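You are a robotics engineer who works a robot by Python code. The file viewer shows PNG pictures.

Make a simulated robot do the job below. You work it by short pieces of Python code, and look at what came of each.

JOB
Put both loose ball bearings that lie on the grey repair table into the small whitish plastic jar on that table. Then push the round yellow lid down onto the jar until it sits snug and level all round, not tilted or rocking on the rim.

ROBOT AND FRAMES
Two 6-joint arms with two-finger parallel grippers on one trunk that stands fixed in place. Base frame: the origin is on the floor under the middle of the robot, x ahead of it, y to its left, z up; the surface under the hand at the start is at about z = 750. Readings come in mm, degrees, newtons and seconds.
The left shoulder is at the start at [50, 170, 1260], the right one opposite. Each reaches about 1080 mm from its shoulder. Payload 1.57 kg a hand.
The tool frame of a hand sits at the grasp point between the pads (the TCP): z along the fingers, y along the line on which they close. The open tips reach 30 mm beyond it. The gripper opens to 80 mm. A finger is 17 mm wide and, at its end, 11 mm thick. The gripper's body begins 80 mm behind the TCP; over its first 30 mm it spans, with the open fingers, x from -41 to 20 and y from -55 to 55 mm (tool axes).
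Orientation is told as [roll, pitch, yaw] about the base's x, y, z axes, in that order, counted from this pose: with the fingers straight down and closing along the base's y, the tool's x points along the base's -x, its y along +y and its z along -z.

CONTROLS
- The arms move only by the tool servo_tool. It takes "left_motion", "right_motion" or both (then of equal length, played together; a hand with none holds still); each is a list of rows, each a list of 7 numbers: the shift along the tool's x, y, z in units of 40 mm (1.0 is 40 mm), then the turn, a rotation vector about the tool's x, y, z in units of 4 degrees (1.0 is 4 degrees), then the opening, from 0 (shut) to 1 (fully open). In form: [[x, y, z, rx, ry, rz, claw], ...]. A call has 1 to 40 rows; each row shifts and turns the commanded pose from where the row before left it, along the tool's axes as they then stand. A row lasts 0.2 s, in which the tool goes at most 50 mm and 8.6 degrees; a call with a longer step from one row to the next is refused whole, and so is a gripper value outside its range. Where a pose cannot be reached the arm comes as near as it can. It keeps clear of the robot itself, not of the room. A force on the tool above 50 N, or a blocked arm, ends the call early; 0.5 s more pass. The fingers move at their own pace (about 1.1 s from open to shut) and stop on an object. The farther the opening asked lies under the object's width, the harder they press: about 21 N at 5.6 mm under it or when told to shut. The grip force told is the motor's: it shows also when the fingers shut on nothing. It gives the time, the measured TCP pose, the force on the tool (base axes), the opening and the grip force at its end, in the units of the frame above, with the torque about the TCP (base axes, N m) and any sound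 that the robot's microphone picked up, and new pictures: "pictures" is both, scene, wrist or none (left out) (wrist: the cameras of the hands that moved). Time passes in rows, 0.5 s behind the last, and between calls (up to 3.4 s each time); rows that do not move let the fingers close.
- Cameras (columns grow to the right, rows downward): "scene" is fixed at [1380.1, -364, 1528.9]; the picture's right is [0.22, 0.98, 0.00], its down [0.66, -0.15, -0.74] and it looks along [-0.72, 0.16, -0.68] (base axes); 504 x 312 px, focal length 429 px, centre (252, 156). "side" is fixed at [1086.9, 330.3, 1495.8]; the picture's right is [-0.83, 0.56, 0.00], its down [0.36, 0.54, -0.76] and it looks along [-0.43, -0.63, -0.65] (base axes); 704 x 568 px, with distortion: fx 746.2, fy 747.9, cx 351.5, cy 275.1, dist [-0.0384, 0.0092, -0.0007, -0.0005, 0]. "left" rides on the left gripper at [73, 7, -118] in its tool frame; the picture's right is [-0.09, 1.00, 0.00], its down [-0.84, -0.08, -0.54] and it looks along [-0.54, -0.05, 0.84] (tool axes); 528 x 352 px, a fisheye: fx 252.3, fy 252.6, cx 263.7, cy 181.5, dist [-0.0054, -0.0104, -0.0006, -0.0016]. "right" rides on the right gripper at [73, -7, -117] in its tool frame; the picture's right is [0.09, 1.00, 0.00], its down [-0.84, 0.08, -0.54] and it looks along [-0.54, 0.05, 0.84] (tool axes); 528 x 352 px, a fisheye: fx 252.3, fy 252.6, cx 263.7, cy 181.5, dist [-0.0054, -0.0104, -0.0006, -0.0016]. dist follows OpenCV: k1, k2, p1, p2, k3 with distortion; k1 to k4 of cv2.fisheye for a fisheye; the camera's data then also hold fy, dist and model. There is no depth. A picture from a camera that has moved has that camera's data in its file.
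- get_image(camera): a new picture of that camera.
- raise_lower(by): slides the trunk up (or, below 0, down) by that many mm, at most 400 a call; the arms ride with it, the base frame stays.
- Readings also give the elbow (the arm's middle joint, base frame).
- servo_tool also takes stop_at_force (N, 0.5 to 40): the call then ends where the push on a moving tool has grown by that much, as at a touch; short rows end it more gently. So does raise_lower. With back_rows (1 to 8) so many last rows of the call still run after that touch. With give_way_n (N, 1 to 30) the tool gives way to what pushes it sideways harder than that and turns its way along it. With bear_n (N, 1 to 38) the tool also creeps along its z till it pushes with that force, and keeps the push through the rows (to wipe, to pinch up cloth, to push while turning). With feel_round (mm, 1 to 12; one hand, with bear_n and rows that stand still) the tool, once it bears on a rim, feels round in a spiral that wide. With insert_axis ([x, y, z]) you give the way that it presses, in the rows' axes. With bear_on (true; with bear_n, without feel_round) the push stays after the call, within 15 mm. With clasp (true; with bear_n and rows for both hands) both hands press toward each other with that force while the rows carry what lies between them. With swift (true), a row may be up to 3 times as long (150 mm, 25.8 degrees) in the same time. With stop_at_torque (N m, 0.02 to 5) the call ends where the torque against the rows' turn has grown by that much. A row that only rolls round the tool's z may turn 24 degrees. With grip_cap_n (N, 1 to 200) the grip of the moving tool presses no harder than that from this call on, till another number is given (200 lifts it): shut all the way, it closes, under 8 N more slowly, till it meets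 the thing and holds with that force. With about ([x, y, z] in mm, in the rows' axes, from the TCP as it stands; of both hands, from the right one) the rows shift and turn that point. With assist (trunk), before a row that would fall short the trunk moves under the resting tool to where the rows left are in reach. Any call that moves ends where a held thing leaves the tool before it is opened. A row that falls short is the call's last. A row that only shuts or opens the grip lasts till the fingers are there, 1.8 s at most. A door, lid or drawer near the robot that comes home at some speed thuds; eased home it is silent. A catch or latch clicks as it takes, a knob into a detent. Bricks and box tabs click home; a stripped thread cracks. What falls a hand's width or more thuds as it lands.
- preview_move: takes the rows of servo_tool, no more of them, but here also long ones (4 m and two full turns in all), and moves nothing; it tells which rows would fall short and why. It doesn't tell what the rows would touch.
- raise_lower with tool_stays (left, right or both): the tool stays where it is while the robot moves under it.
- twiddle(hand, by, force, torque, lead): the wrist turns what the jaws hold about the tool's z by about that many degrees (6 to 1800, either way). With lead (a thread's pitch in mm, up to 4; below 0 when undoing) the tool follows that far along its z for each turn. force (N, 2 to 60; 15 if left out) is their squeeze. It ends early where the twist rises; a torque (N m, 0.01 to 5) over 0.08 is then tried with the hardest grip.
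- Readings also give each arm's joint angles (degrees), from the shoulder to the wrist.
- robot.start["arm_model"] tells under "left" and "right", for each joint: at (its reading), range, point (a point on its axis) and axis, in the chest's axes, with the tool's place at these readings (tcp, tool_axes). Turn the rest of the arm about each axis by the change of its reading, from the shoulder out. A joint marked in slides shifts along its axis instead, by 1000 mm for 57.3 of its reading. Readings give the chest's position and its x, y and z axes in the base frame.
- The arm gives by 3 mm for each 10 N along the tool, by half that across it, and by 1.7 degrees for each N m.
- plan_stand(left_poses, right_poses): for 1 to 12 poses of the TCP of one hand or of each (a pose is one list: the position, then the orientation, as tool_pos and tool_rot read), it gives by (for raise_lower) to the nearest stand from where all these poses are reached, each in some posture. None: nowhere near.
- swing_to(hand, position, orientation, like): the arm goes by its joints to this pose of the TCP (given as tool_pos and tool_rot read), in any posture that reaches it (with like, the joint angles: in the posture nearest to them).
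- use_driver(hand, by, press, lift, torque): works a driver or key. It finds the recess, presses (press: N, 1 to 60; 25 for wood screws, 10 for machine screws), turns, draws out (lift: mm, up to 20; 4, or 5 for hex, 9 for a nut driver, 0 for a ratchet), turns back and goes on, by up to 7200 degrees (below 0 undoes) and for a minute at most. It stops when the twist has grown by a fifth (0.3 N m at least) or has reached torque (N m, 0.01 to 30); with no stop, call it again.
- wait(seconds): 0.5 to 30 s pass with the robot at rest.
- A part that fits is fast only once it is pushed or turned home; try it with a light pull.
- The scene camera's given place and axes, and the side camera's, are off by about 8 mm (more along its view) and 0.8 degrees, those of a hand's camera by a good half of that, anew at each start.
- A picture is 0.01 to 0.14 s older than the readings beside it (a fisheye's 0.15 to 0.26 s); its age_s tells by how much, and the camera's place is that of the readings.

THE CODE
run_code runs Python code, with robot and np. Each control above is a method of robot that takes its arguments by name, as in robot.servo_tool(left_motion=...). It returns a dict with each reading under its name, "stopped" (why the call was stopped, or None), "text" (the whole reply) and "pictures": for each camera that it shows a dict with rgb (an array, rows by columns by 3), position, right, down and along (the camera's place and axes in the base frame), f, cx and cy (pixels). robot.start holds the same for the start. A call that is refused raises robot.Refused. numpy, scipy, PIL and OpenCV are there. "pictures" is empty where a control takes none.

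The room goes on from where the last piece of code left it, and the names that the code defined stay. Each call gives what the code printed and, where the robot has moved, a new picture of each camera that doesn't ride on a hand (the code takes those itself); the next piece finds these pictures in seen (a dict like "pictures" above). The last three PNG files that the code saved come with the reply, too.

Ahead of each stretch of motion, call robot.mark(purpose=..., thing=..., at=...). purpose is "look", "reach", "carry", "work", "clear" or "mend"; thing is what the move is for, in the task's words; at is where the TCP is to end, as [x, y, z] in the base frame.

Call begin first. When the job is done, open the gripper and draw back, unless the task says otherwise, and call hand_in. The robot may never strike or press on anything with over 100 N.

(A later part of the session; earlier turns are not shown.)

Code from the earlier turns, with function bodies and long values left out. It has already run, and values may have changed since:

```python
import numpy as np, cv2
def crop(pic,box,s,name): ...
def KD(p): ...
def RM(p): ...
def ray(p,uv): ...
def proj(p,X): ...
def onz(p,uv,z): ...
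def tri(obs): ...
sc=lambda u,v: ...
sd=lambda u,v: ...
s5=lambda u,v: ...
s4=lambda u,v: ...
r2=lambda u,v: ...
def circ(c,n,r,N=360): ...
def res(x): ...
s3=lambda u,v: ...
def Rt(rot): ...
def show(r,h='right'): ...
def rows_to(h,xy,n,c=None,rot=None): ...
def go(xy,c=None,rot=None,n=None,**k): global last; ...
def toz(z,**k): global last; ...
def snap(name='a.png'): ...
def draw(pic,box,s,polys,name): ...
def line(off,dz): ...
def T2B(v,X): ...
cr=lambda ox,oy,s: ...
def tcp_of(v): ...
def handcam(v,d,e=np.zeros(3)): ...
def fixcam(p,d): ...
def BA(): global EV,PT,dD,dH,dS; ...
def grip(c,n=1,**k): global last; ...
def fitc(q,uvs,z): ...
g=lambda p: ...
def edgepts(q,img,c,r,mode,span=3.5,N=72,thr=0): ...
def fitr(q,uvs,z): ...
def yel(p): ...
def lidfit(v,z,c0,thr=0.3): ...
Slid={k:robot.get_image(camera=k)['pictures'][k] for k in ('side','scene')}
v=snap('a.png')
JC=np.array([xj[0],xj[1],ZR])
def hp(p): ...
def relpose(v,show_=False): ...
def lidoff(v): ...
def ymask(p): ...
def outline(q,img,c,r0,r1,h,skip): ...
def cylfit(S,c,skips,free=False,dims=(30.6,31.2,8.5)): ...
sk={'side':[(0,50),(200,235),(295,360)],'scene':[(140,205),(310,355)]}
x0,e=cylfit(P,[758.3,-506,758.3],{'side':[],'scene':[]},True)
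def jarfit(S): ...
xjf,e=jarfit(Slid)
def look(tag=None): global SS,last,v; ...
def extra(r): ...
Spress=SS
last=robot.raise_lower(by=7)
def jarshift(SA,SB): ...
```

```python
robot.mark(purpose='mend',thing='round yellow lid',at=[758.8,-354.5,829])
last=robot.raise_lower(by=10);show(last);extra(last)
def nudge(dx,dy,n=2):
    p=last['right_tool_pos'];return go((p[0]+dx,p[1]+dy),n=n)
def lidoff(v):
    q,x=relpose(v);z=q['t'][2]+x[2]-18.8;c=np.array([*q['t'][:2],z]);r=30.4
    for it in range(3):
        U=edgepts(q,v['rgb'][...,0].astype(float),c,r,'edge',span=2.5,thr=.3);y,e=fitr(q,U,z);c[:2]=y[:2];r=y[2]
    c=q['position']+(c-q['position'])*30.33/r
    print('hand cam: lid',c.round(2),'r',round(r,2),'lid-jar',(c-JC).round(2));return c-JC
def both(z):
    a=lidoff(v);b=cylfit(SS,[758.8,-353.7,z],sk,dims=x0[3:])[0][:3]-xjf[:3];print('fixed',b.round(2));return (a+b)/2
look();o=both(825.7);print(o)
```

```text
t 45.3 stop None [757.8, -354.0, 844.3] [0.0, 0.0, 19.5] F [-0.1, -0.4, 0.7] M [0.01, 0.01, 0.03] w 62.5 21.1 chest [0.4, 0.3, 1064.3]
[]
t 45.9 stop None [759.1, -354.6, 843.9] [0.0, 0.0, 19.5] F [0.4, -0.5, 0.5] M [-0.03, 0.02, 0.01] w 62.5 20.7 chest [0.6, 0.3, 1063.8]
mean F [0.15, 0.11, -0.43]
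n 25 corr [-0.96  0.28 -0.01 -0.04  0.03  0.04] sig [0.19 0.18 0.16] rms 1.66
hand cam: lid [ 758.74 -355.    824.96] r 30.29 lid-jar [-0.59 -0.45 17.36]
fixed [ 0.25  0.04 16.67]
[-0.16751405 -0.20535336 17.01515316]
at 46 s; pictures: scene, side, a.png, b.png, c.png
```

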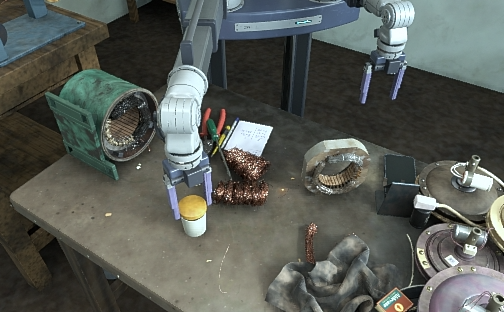

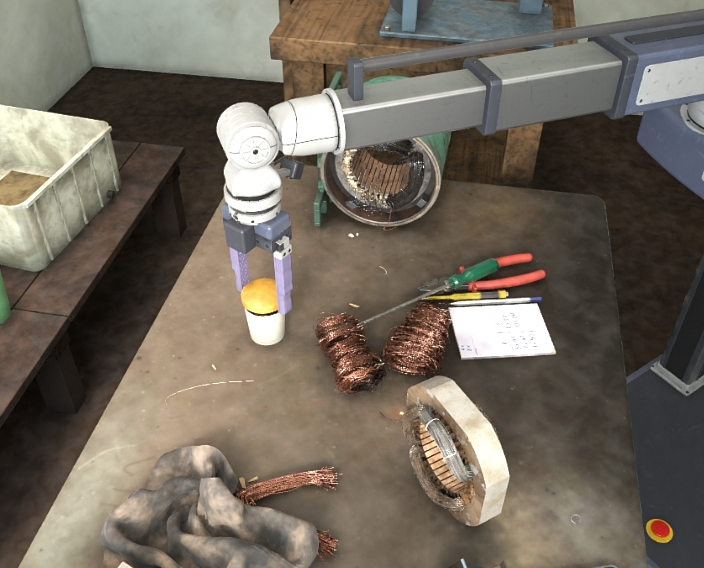

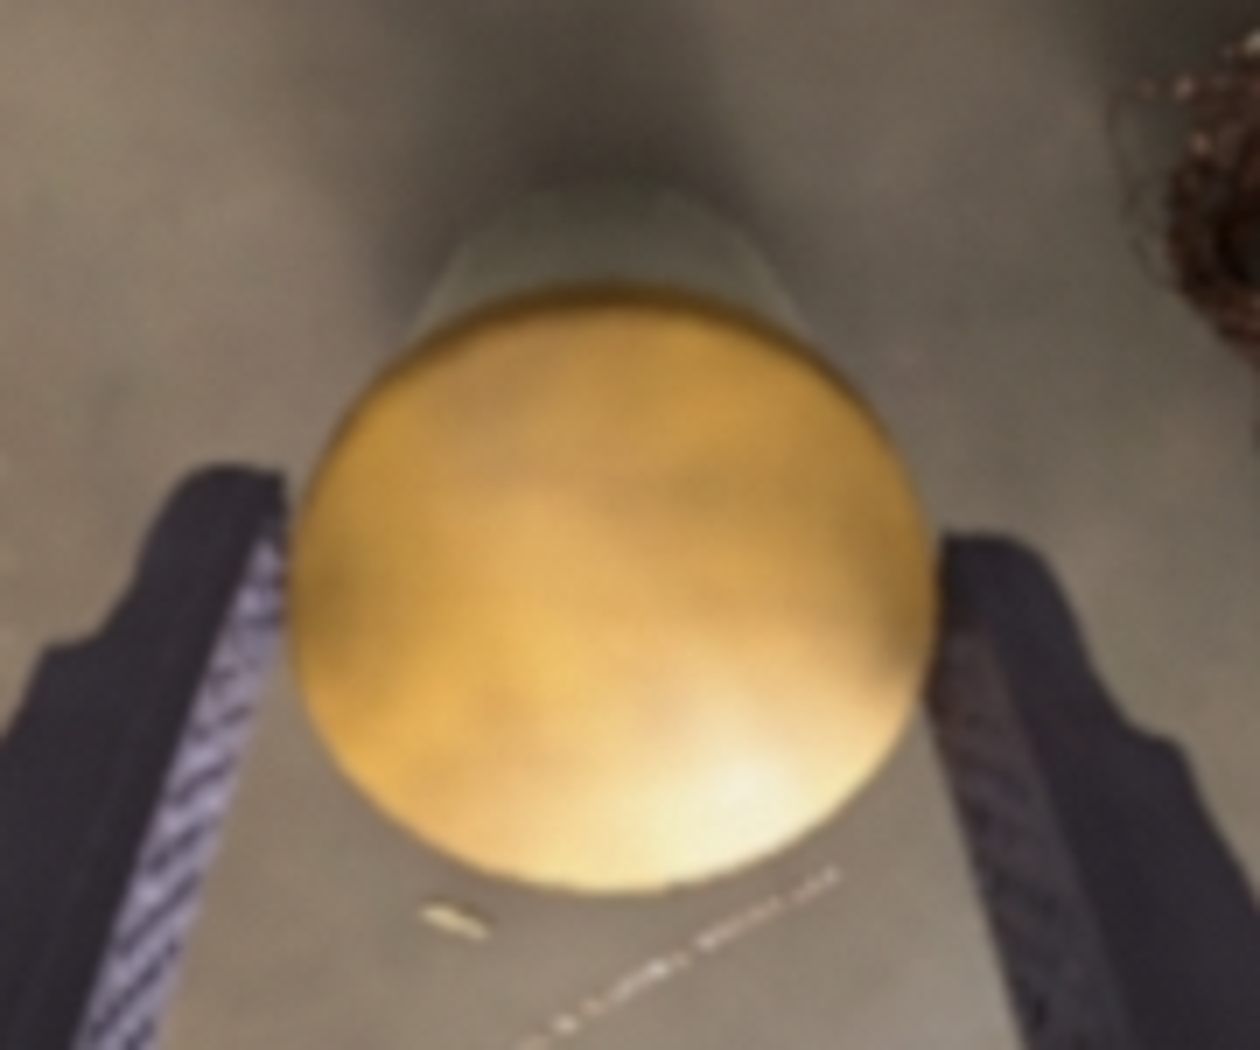

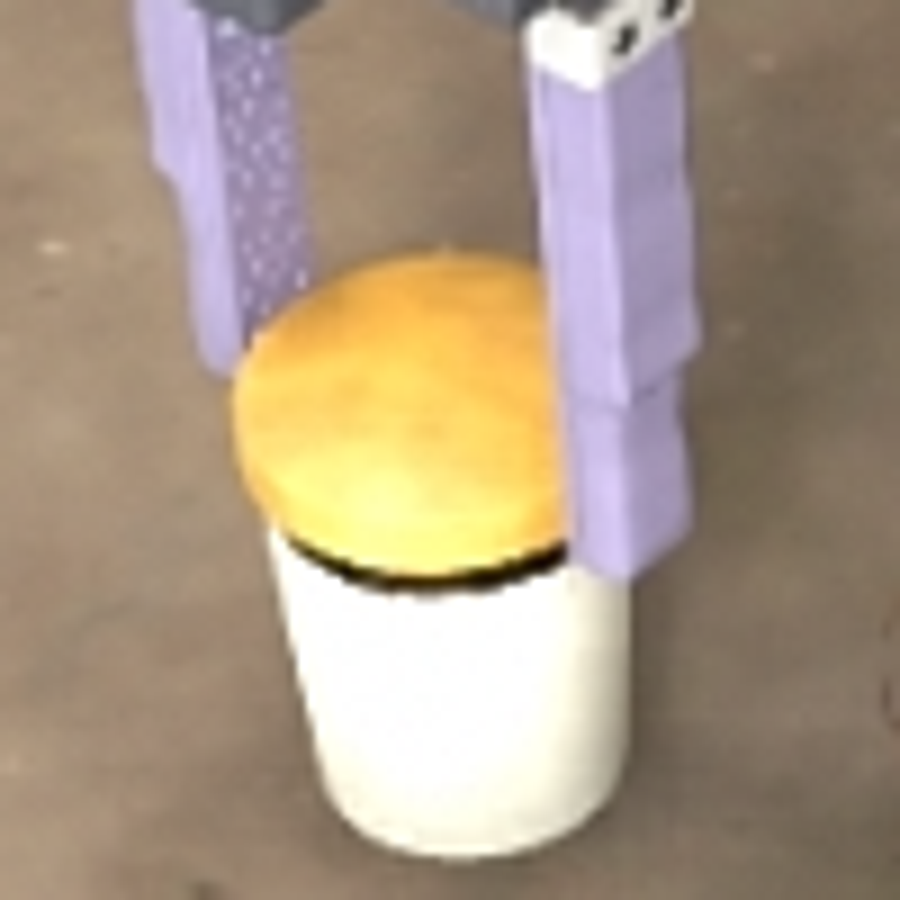

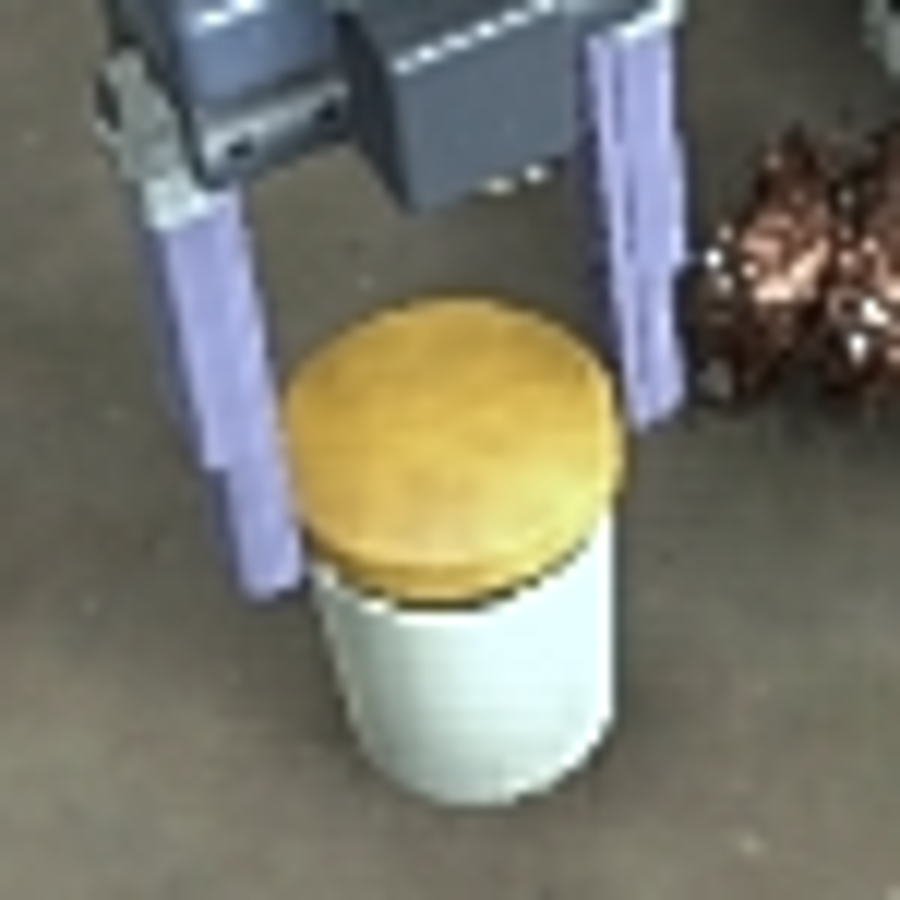

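```python
last=robot.raise_lower(by=-15,stop_at_force=3);show(last);extra(last)
look();o=both(810);print(o);jarshift(Slid,SS)
```

```text
t 47.4 stop None [758.6, -353.4, 829.2] [0.0, 0.0, 19.5] F [0.9, 0.1, 0.7] M [0.02, 0.02, 0.02] w 62.5 20.9 chest [0.9, -0.1, 1048.7]
[]
t 48.0 stop None [758.5, -353.6, 829.4] [0.0, 0.0, 19.5] F [-0.2, -1.1, 0.3] M [0.01, 0.0, 0.03] w 62.5 21.4 chest [0.9, -0.1, 1048.8]
mean F [0.11, -0.06, -0.01]
n 22 corr [-0.16  0.28  0.6  -0.14  0.01  0.05] sig [0.23 0.28 0.18] rms 3.5
hand cam: lid [ 758.51 -354.39  810.47] r 30.31 lid-jar [-0.82  0.17  2.87]
fixed [-0.22  0.09  2.41]
[-0.52024883  0.12876725  2.64083363]
side jar foot shift px [0.04 0.02]
scene jar foot shift px [0.01 0.01]
at 48 s; pictures: scene, side, a.png, b.png, c.png
```

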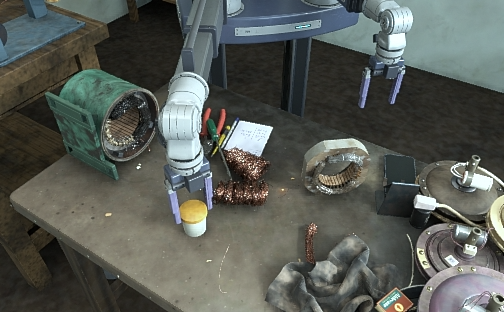

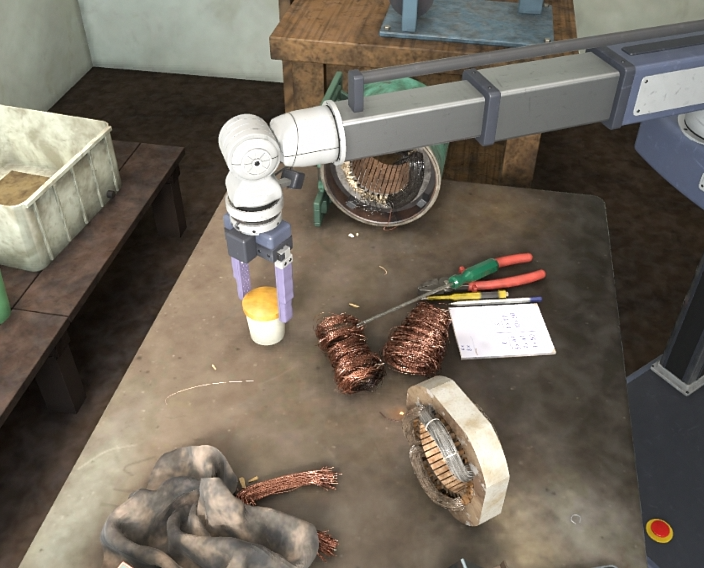

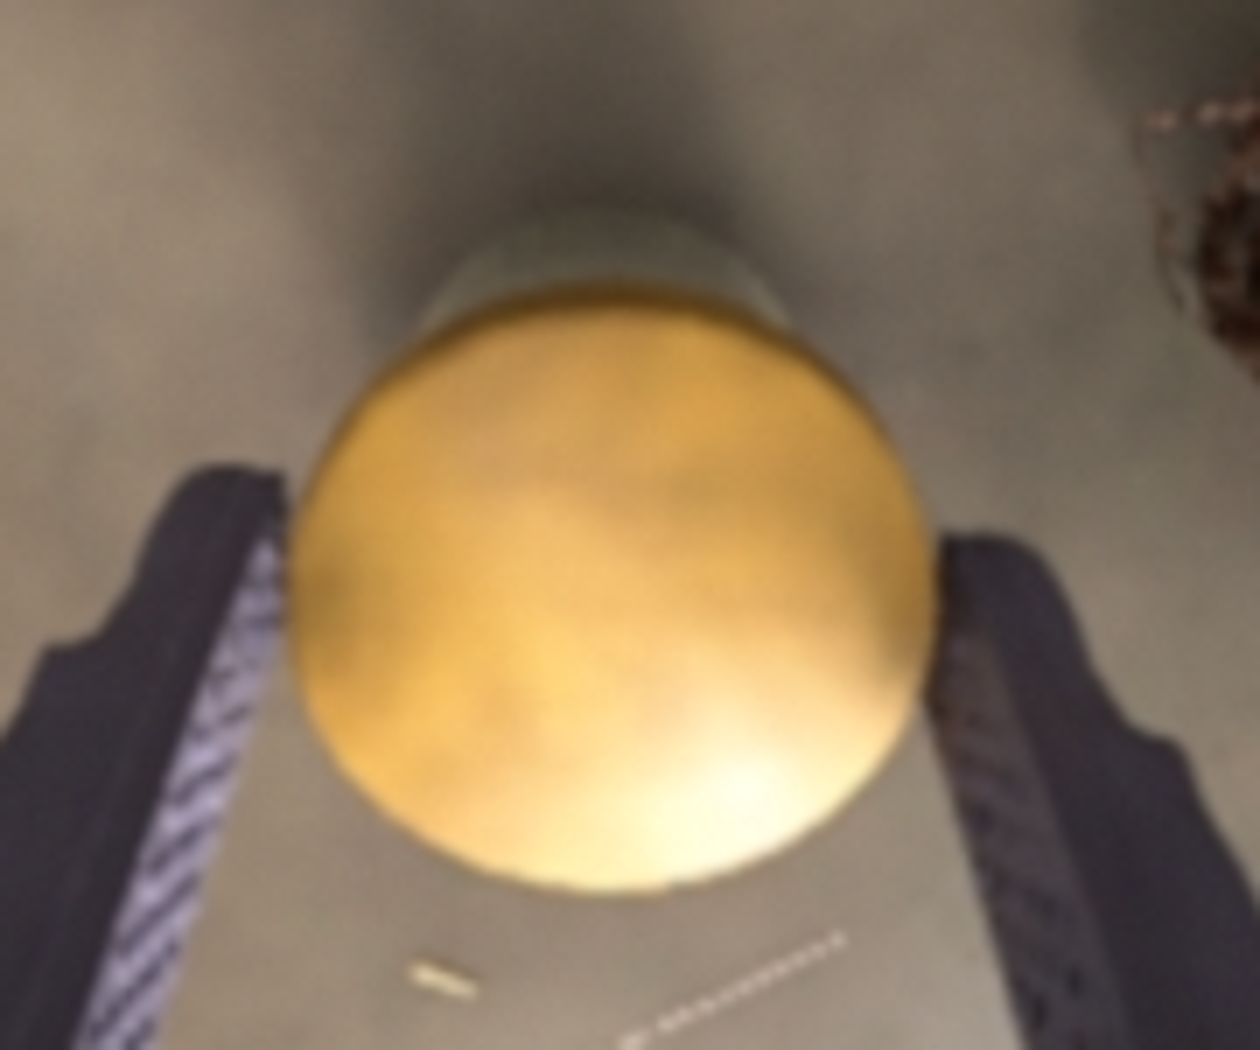

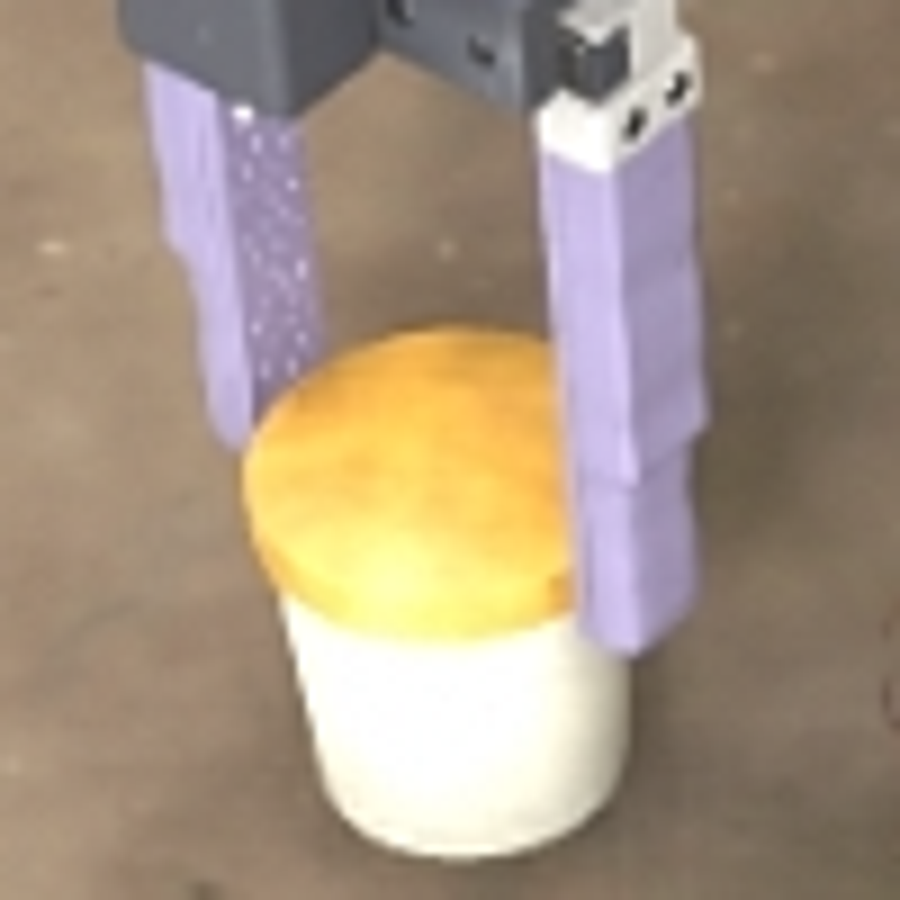

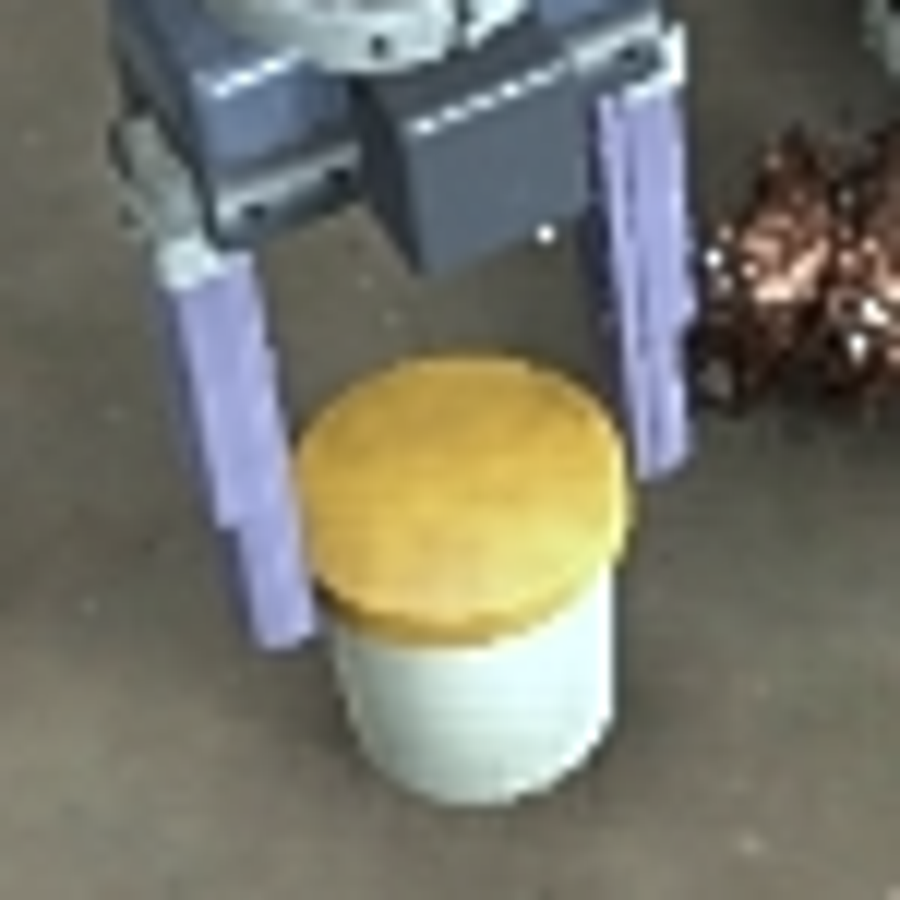

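```python
robot.mark(purpose='reach',thing='round yellow lid',at=[758.5,-353.6,840])
grip(0.9)
last=robot.raise_lower(by=17);show(last);extra(last)
grip(0.25)
look()
sk0={'side':[(215,345)],'scene':[(195,320)]}
print(cylfit(SS,[758.8,-353.7,809.5],sk0,dims=x0[3:])[0][:3]-xjf[:3]);jarshift(Slid,SS)
Sset=SS
```

```text
t 48.8 stop None [758.3, -353.7, 829.4] [0.0, 0.0, 19.5] F [0.2, 0.8, 0.1] M [0.0, 0.0, 0.01] w 72.5 0.0 chest [0.9, -0.1, 1048.8]
t 49.7 stop None [758.9, -354.6, 845.7] [0.0, 0.0, 19.5] F [-0.3, -0.2, 0.0] M [-0.05, 0.01, 0.03] w 72.5 0.0 chest [1.3, -1.3, 1066.8]
[]
t 51.0 stop None [759.2, -354.9, 845.7] [0.0, 0.0, 19.5] F [0.8, 0.0, 0.4] M [0.0, 0.02, 0.04] w 20.2 0.1 chest [1.3, -1.3, 1066.8]
t 51.5 stop None [759.1, -355.0, 845.7] [0.0, 0.0, 19.5] F [-0.4, 0.1, -0.4] M [0.02, 0.0, -0.01] w 20.2 0.0 chest [1.3, -1.3, 1066.8]
mean F [-0.51, 0.26, -0.08]
[-0.04 -0.21  1.51]
side jar foot shift px [0.04 0.  ]
scene jar foot shift px [-0.   -0.03]
at 52 s; pictures: scene, side, a.png, b.png, c.png
```

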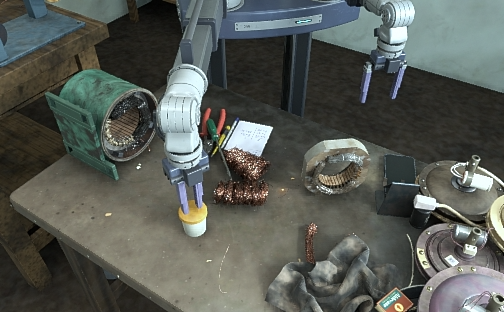

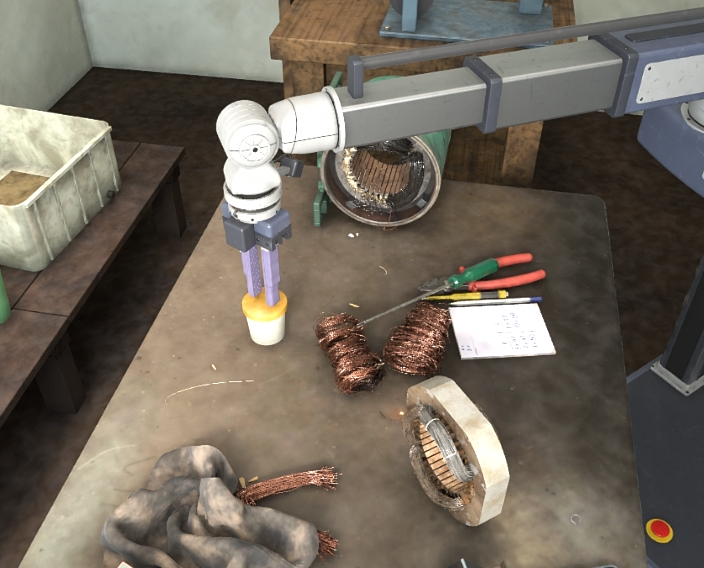

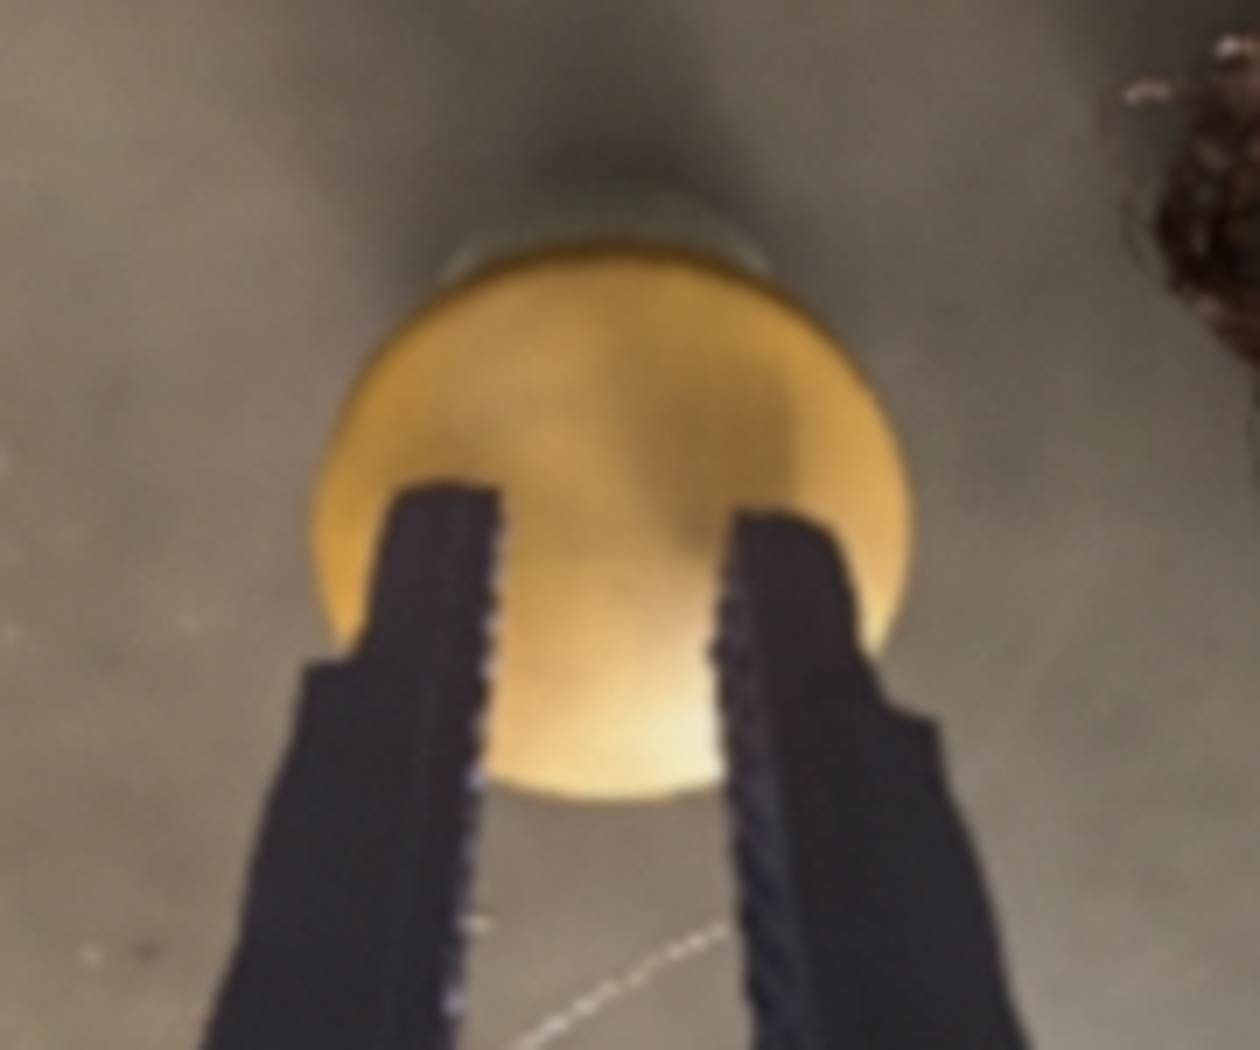

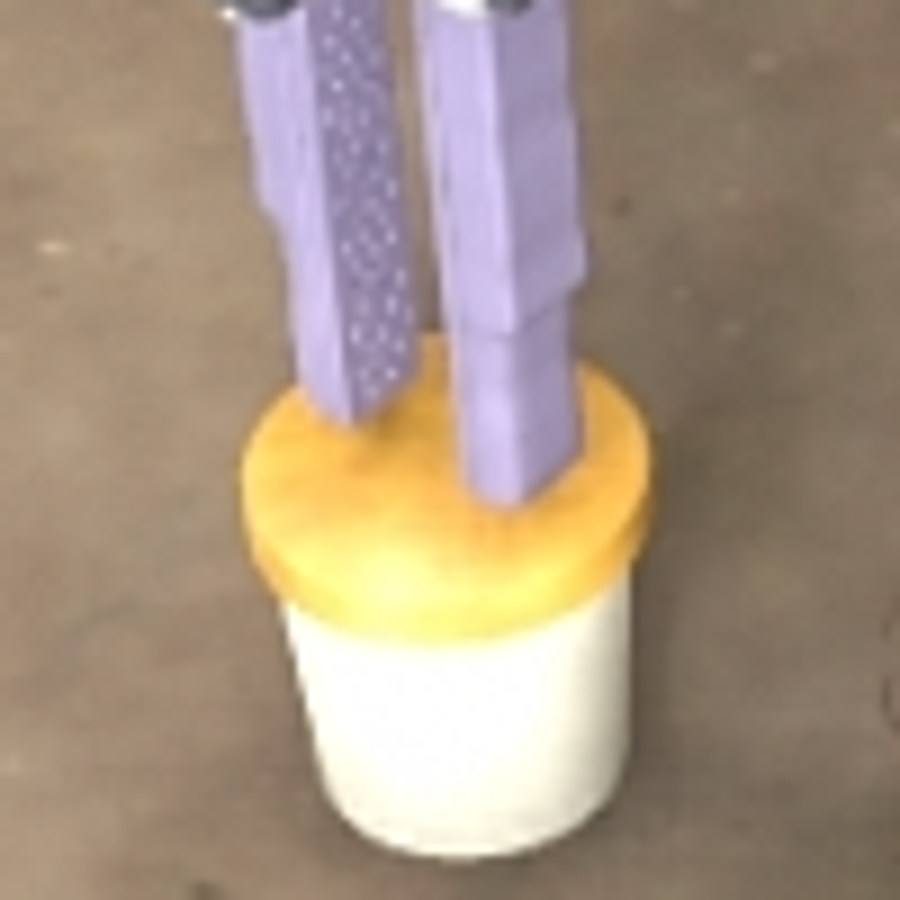

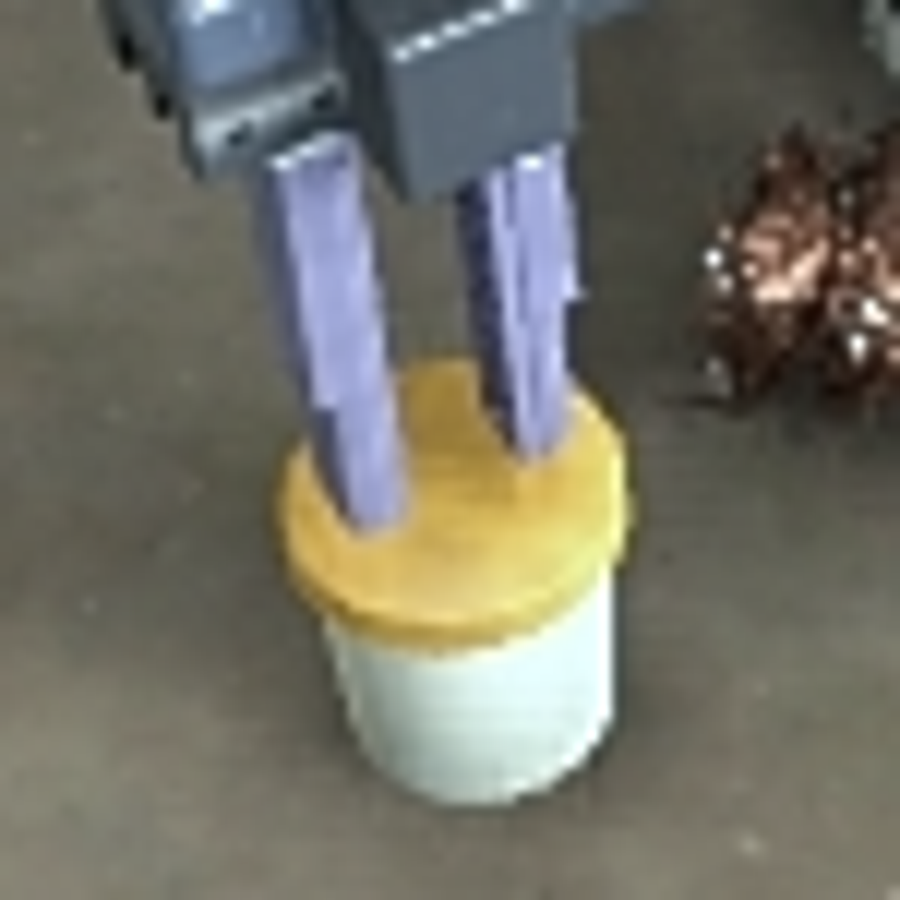

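```python
robot.mark(purpose='work',thing='round yellow lid',at=[759,-354.5,839])
last=robot.raise_lower(by=-7.7,stop_at_force=35);show(last);extra(last)
F=last['right_wrist_force'][2];k=22.
for i in range(4):
    if F>33 or last['stopped']: break
    d=float(np.clip((40-F)/k,.5,3))
    try: last=robot.raise_lower(by=-d,stop_at_force=float(np.clip(44-F,5,40)))
    except robot.Refused as e: print('refused',e);break
    show(last);extra(last)
    F2=last['right_wrist_force'][2]
    if F>3: k=max(5,(F2-F)/d)
    print('d',d,'k',k);F=F2
look();extra(last)
print(cylfit(SS,[758.8,-353.7,809.5],sk0,dims=x0[3:])[0][:3]-xjf[:3]);jarshift(Slid,SS)
```

```text
t 52.5 stop None [755.7, -353.4, 840.8] [-0.2, -0.1, 19.5] F [1.5, -0.6, 21.7] M [-0.02, -0.04, -0.01] w 20.2 0.2 chest [-0.0, 0.9, 1059.0]
[]
t 53.1 stop None [755.4, -353.3, 840.5] [-0.2, -0.2, 19.6] F [2.3, -0.9, 34.4] M [-0.04, -0.04, 0.0] w 20.2 0.5 chest [-2.0, 0.5, 1058.8]
[]
d 0.8318181818181819 k 15.267759562841528
t 53.6 stop None [755.2, -353.2, 840.5] [-0.2, -0.2, 19.6] F [1.9, -0.8, 37.2] M [-0.02, -0.08, 0.03] w 20.2 0.4 chest [-2.1, 0.6, 1058.6]
mean F [2.47, -1.1, 36.58]
[]
[-0.76  0.11  1.19]
side jar foot shift px [0.48 0.06]
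scene jar foot shift px [ 0.01 -0.09]
at 54 s; pictures: scene, side, a.png, b.png, c.png
```

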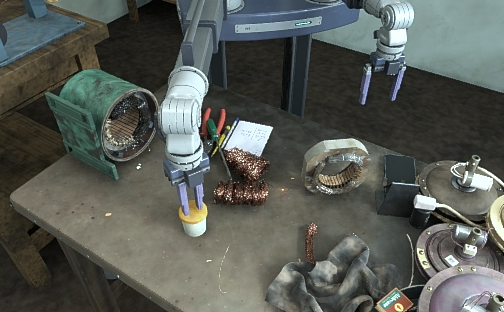

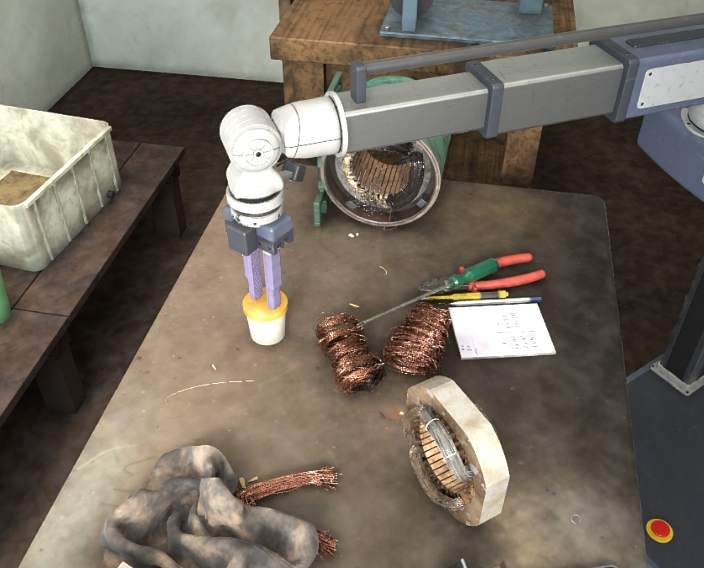

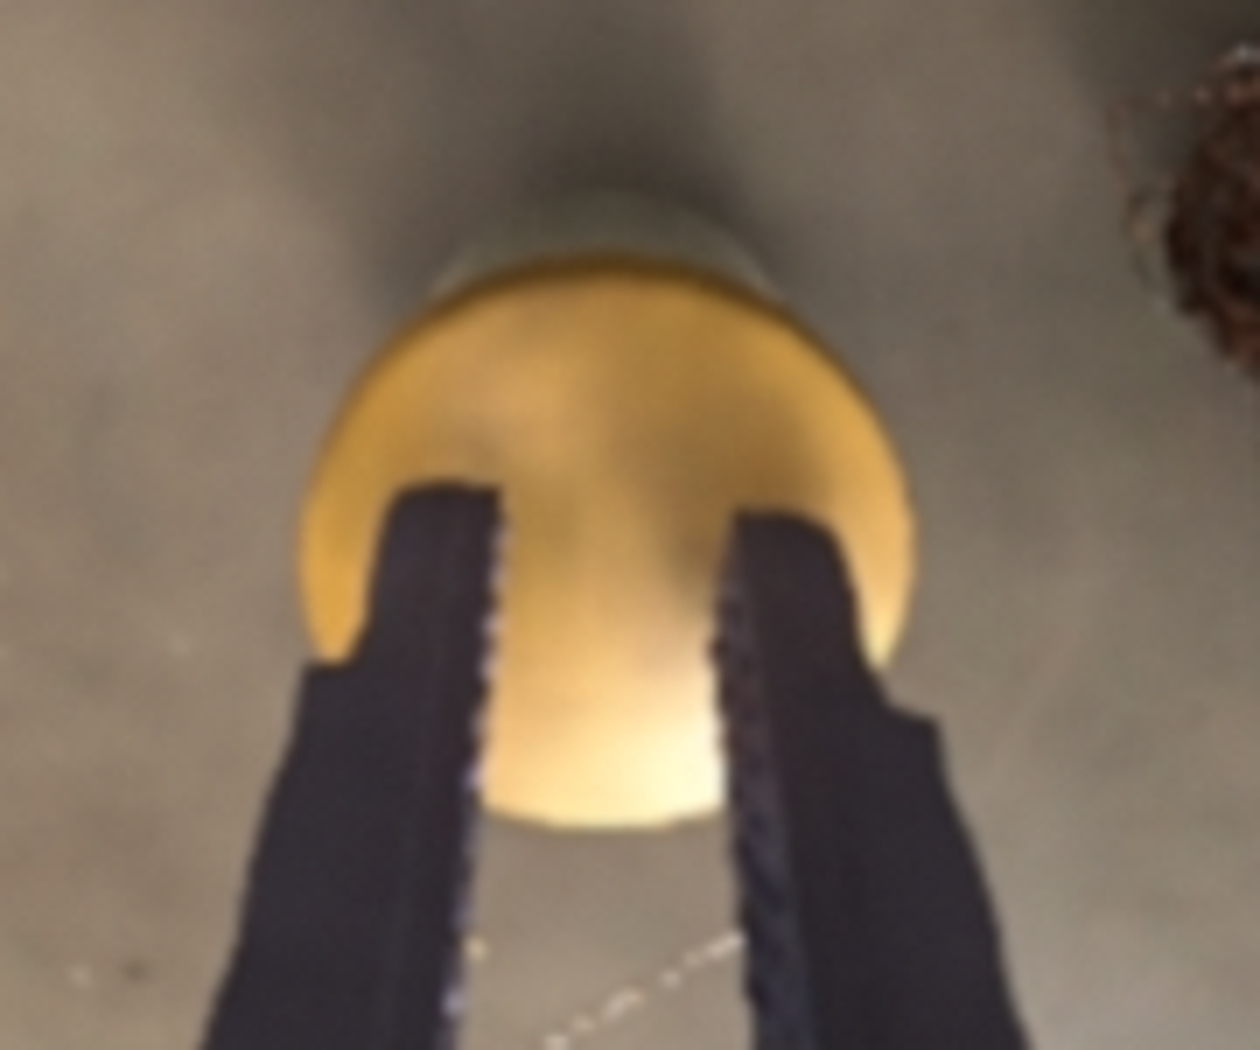

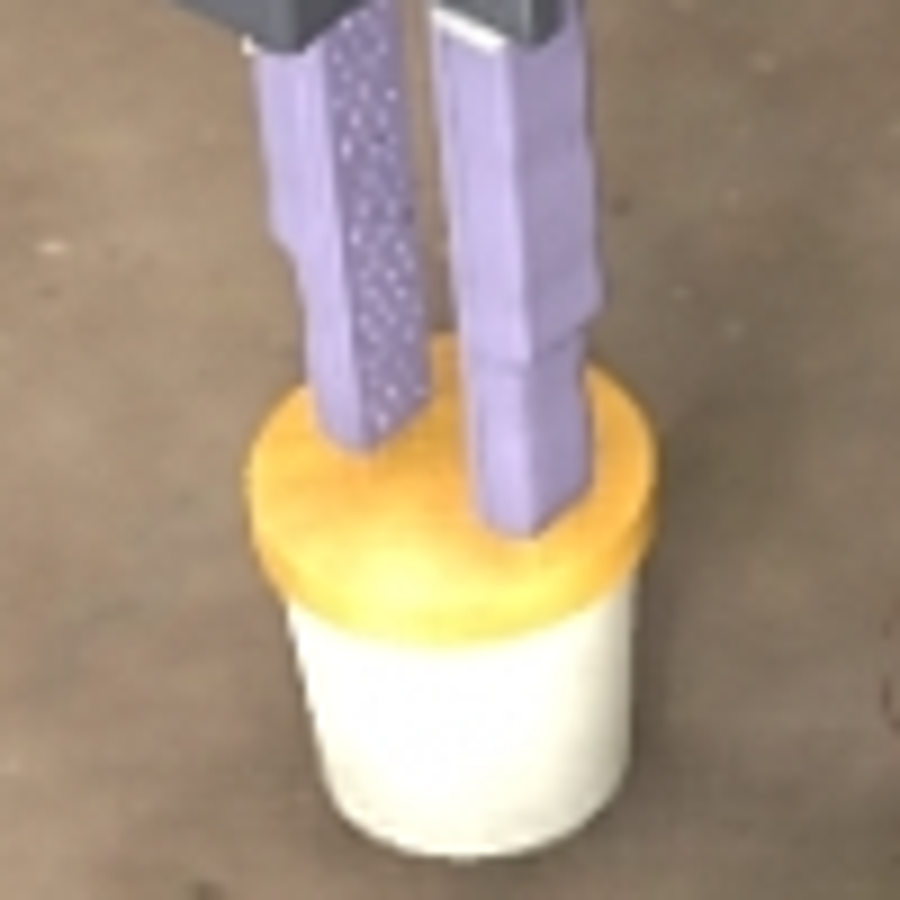

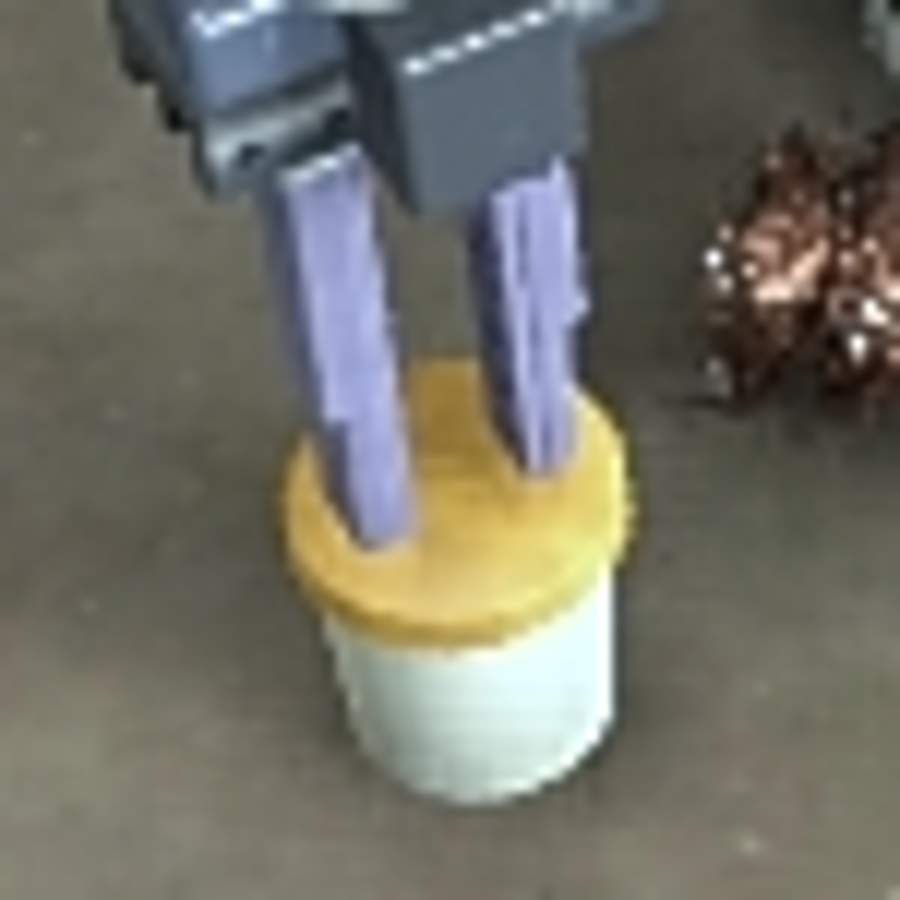

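```python
robot.mark(purpose='work',thing='round yellow lid',at=[758,-354,832])
last=robot.raise_lower(by=6);show(last);extra(last)
grip(0.92)
last=robot.raise_lower(by=float(830.5-last['right_tool_pos'][2]),stop_at_force=4);show(last);extra(last)
Sb={k:robot.get_image(camera=k)['pictures'][k] for k in ('side','scene')}
if last['stopped'] is None:
    grip(0.6);print(last['right_mean force'])
    Sg={k:robot.get_image(camera=k)['pictures'][k] for k in ('side','scene')}
    print('gripped',cylfit(Sg,[758.8,-353.7,809.5],sk,dims=x0[3:])[0][:3]-xjf[:3]);jarshift(Slid,Sb);jarshift(Sb,Sg)
    last=robot.raise_lower(by=2,stop_at_force=4);show(last);extra(last)
    look();extra(last)
    print('pulled',cylfit(SS,[758.8,-353.7,811.5],sk,dims=x0[3:])[0][:3]-xjf[:3]);jarshift(Sg,SS)
```

```text
t 54.5 stop None [759.0, -354.3, 841.8] [0.2, 0.1, 19.4] F [0.2, -1.0, 0.3] M [0.0, -0.02, 0.02] w 20.2 0.1 chest [0.5, -1.0, 1063.1]
[]
t 56.1 stop None [758.8, -355.1, 843.2] [0.3, 0.2, 19.4] F [0.2, -0.3, 0.7] M [0.03, 0.0, 0.04] w 73.2 0.0 chest [1.1, 0.4, 1063.8]
t 57.7 stop None [758.1, -353.7, 831.4] [0.3, 0.2, 19.4] F [-0.2, 0.6, -1.3] M [0.0, 0.0, -0.02] w 73.2 0.0 chest [1.4, 0.3, 1051.7]
[]
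t 58.5 stop None [757.8, -353.8, 831.4] [0.3, 0.2, 19.4] F [-0.2, 0.1, 0.3] M [0.01, -0.01, -0.01] w 62.3 21.8 chest [1.4, 0.3, 1051.7]
[-0.1, -0.12, -0.2]
gripped [0.15 0.52 1.99]
side jar foot shift px [0.49 0.04]
scene jar foot shift px [ 0.08 -0.07]
side jar foot shift px [-0. -0.]
scene jar foot shift px [-0.02  0.04]
t 59.2 stop None [760.2, -354.5, 833.0] [0.3, 0.2, 19.4] F [-0.8, 0.0, -0.2] M [-0.01, -0.05, 0.0] w 62.3 21.3 chest [1.2, -0.4, 1052.8]
[]
t 59.7 stop None [760.2, -354.5, 832.9] [0.3, 0.2, 19.4] F [-0.5, 0.2, 0.6] M [0.03, 0.01, 0.01] w 62.3 21.4 chest [1.2, -0.4, 1052.7]
mean F [-0.02, -0.1, 0.36]
[]
pulled [0.71 0.09 3.08]
side jar foot shift px [0.01 0.  ]
scene jar foot shift px [ 0.01 -0.01]
at 60 s; pictures: scene, side, a.png, b.png, c.png
```

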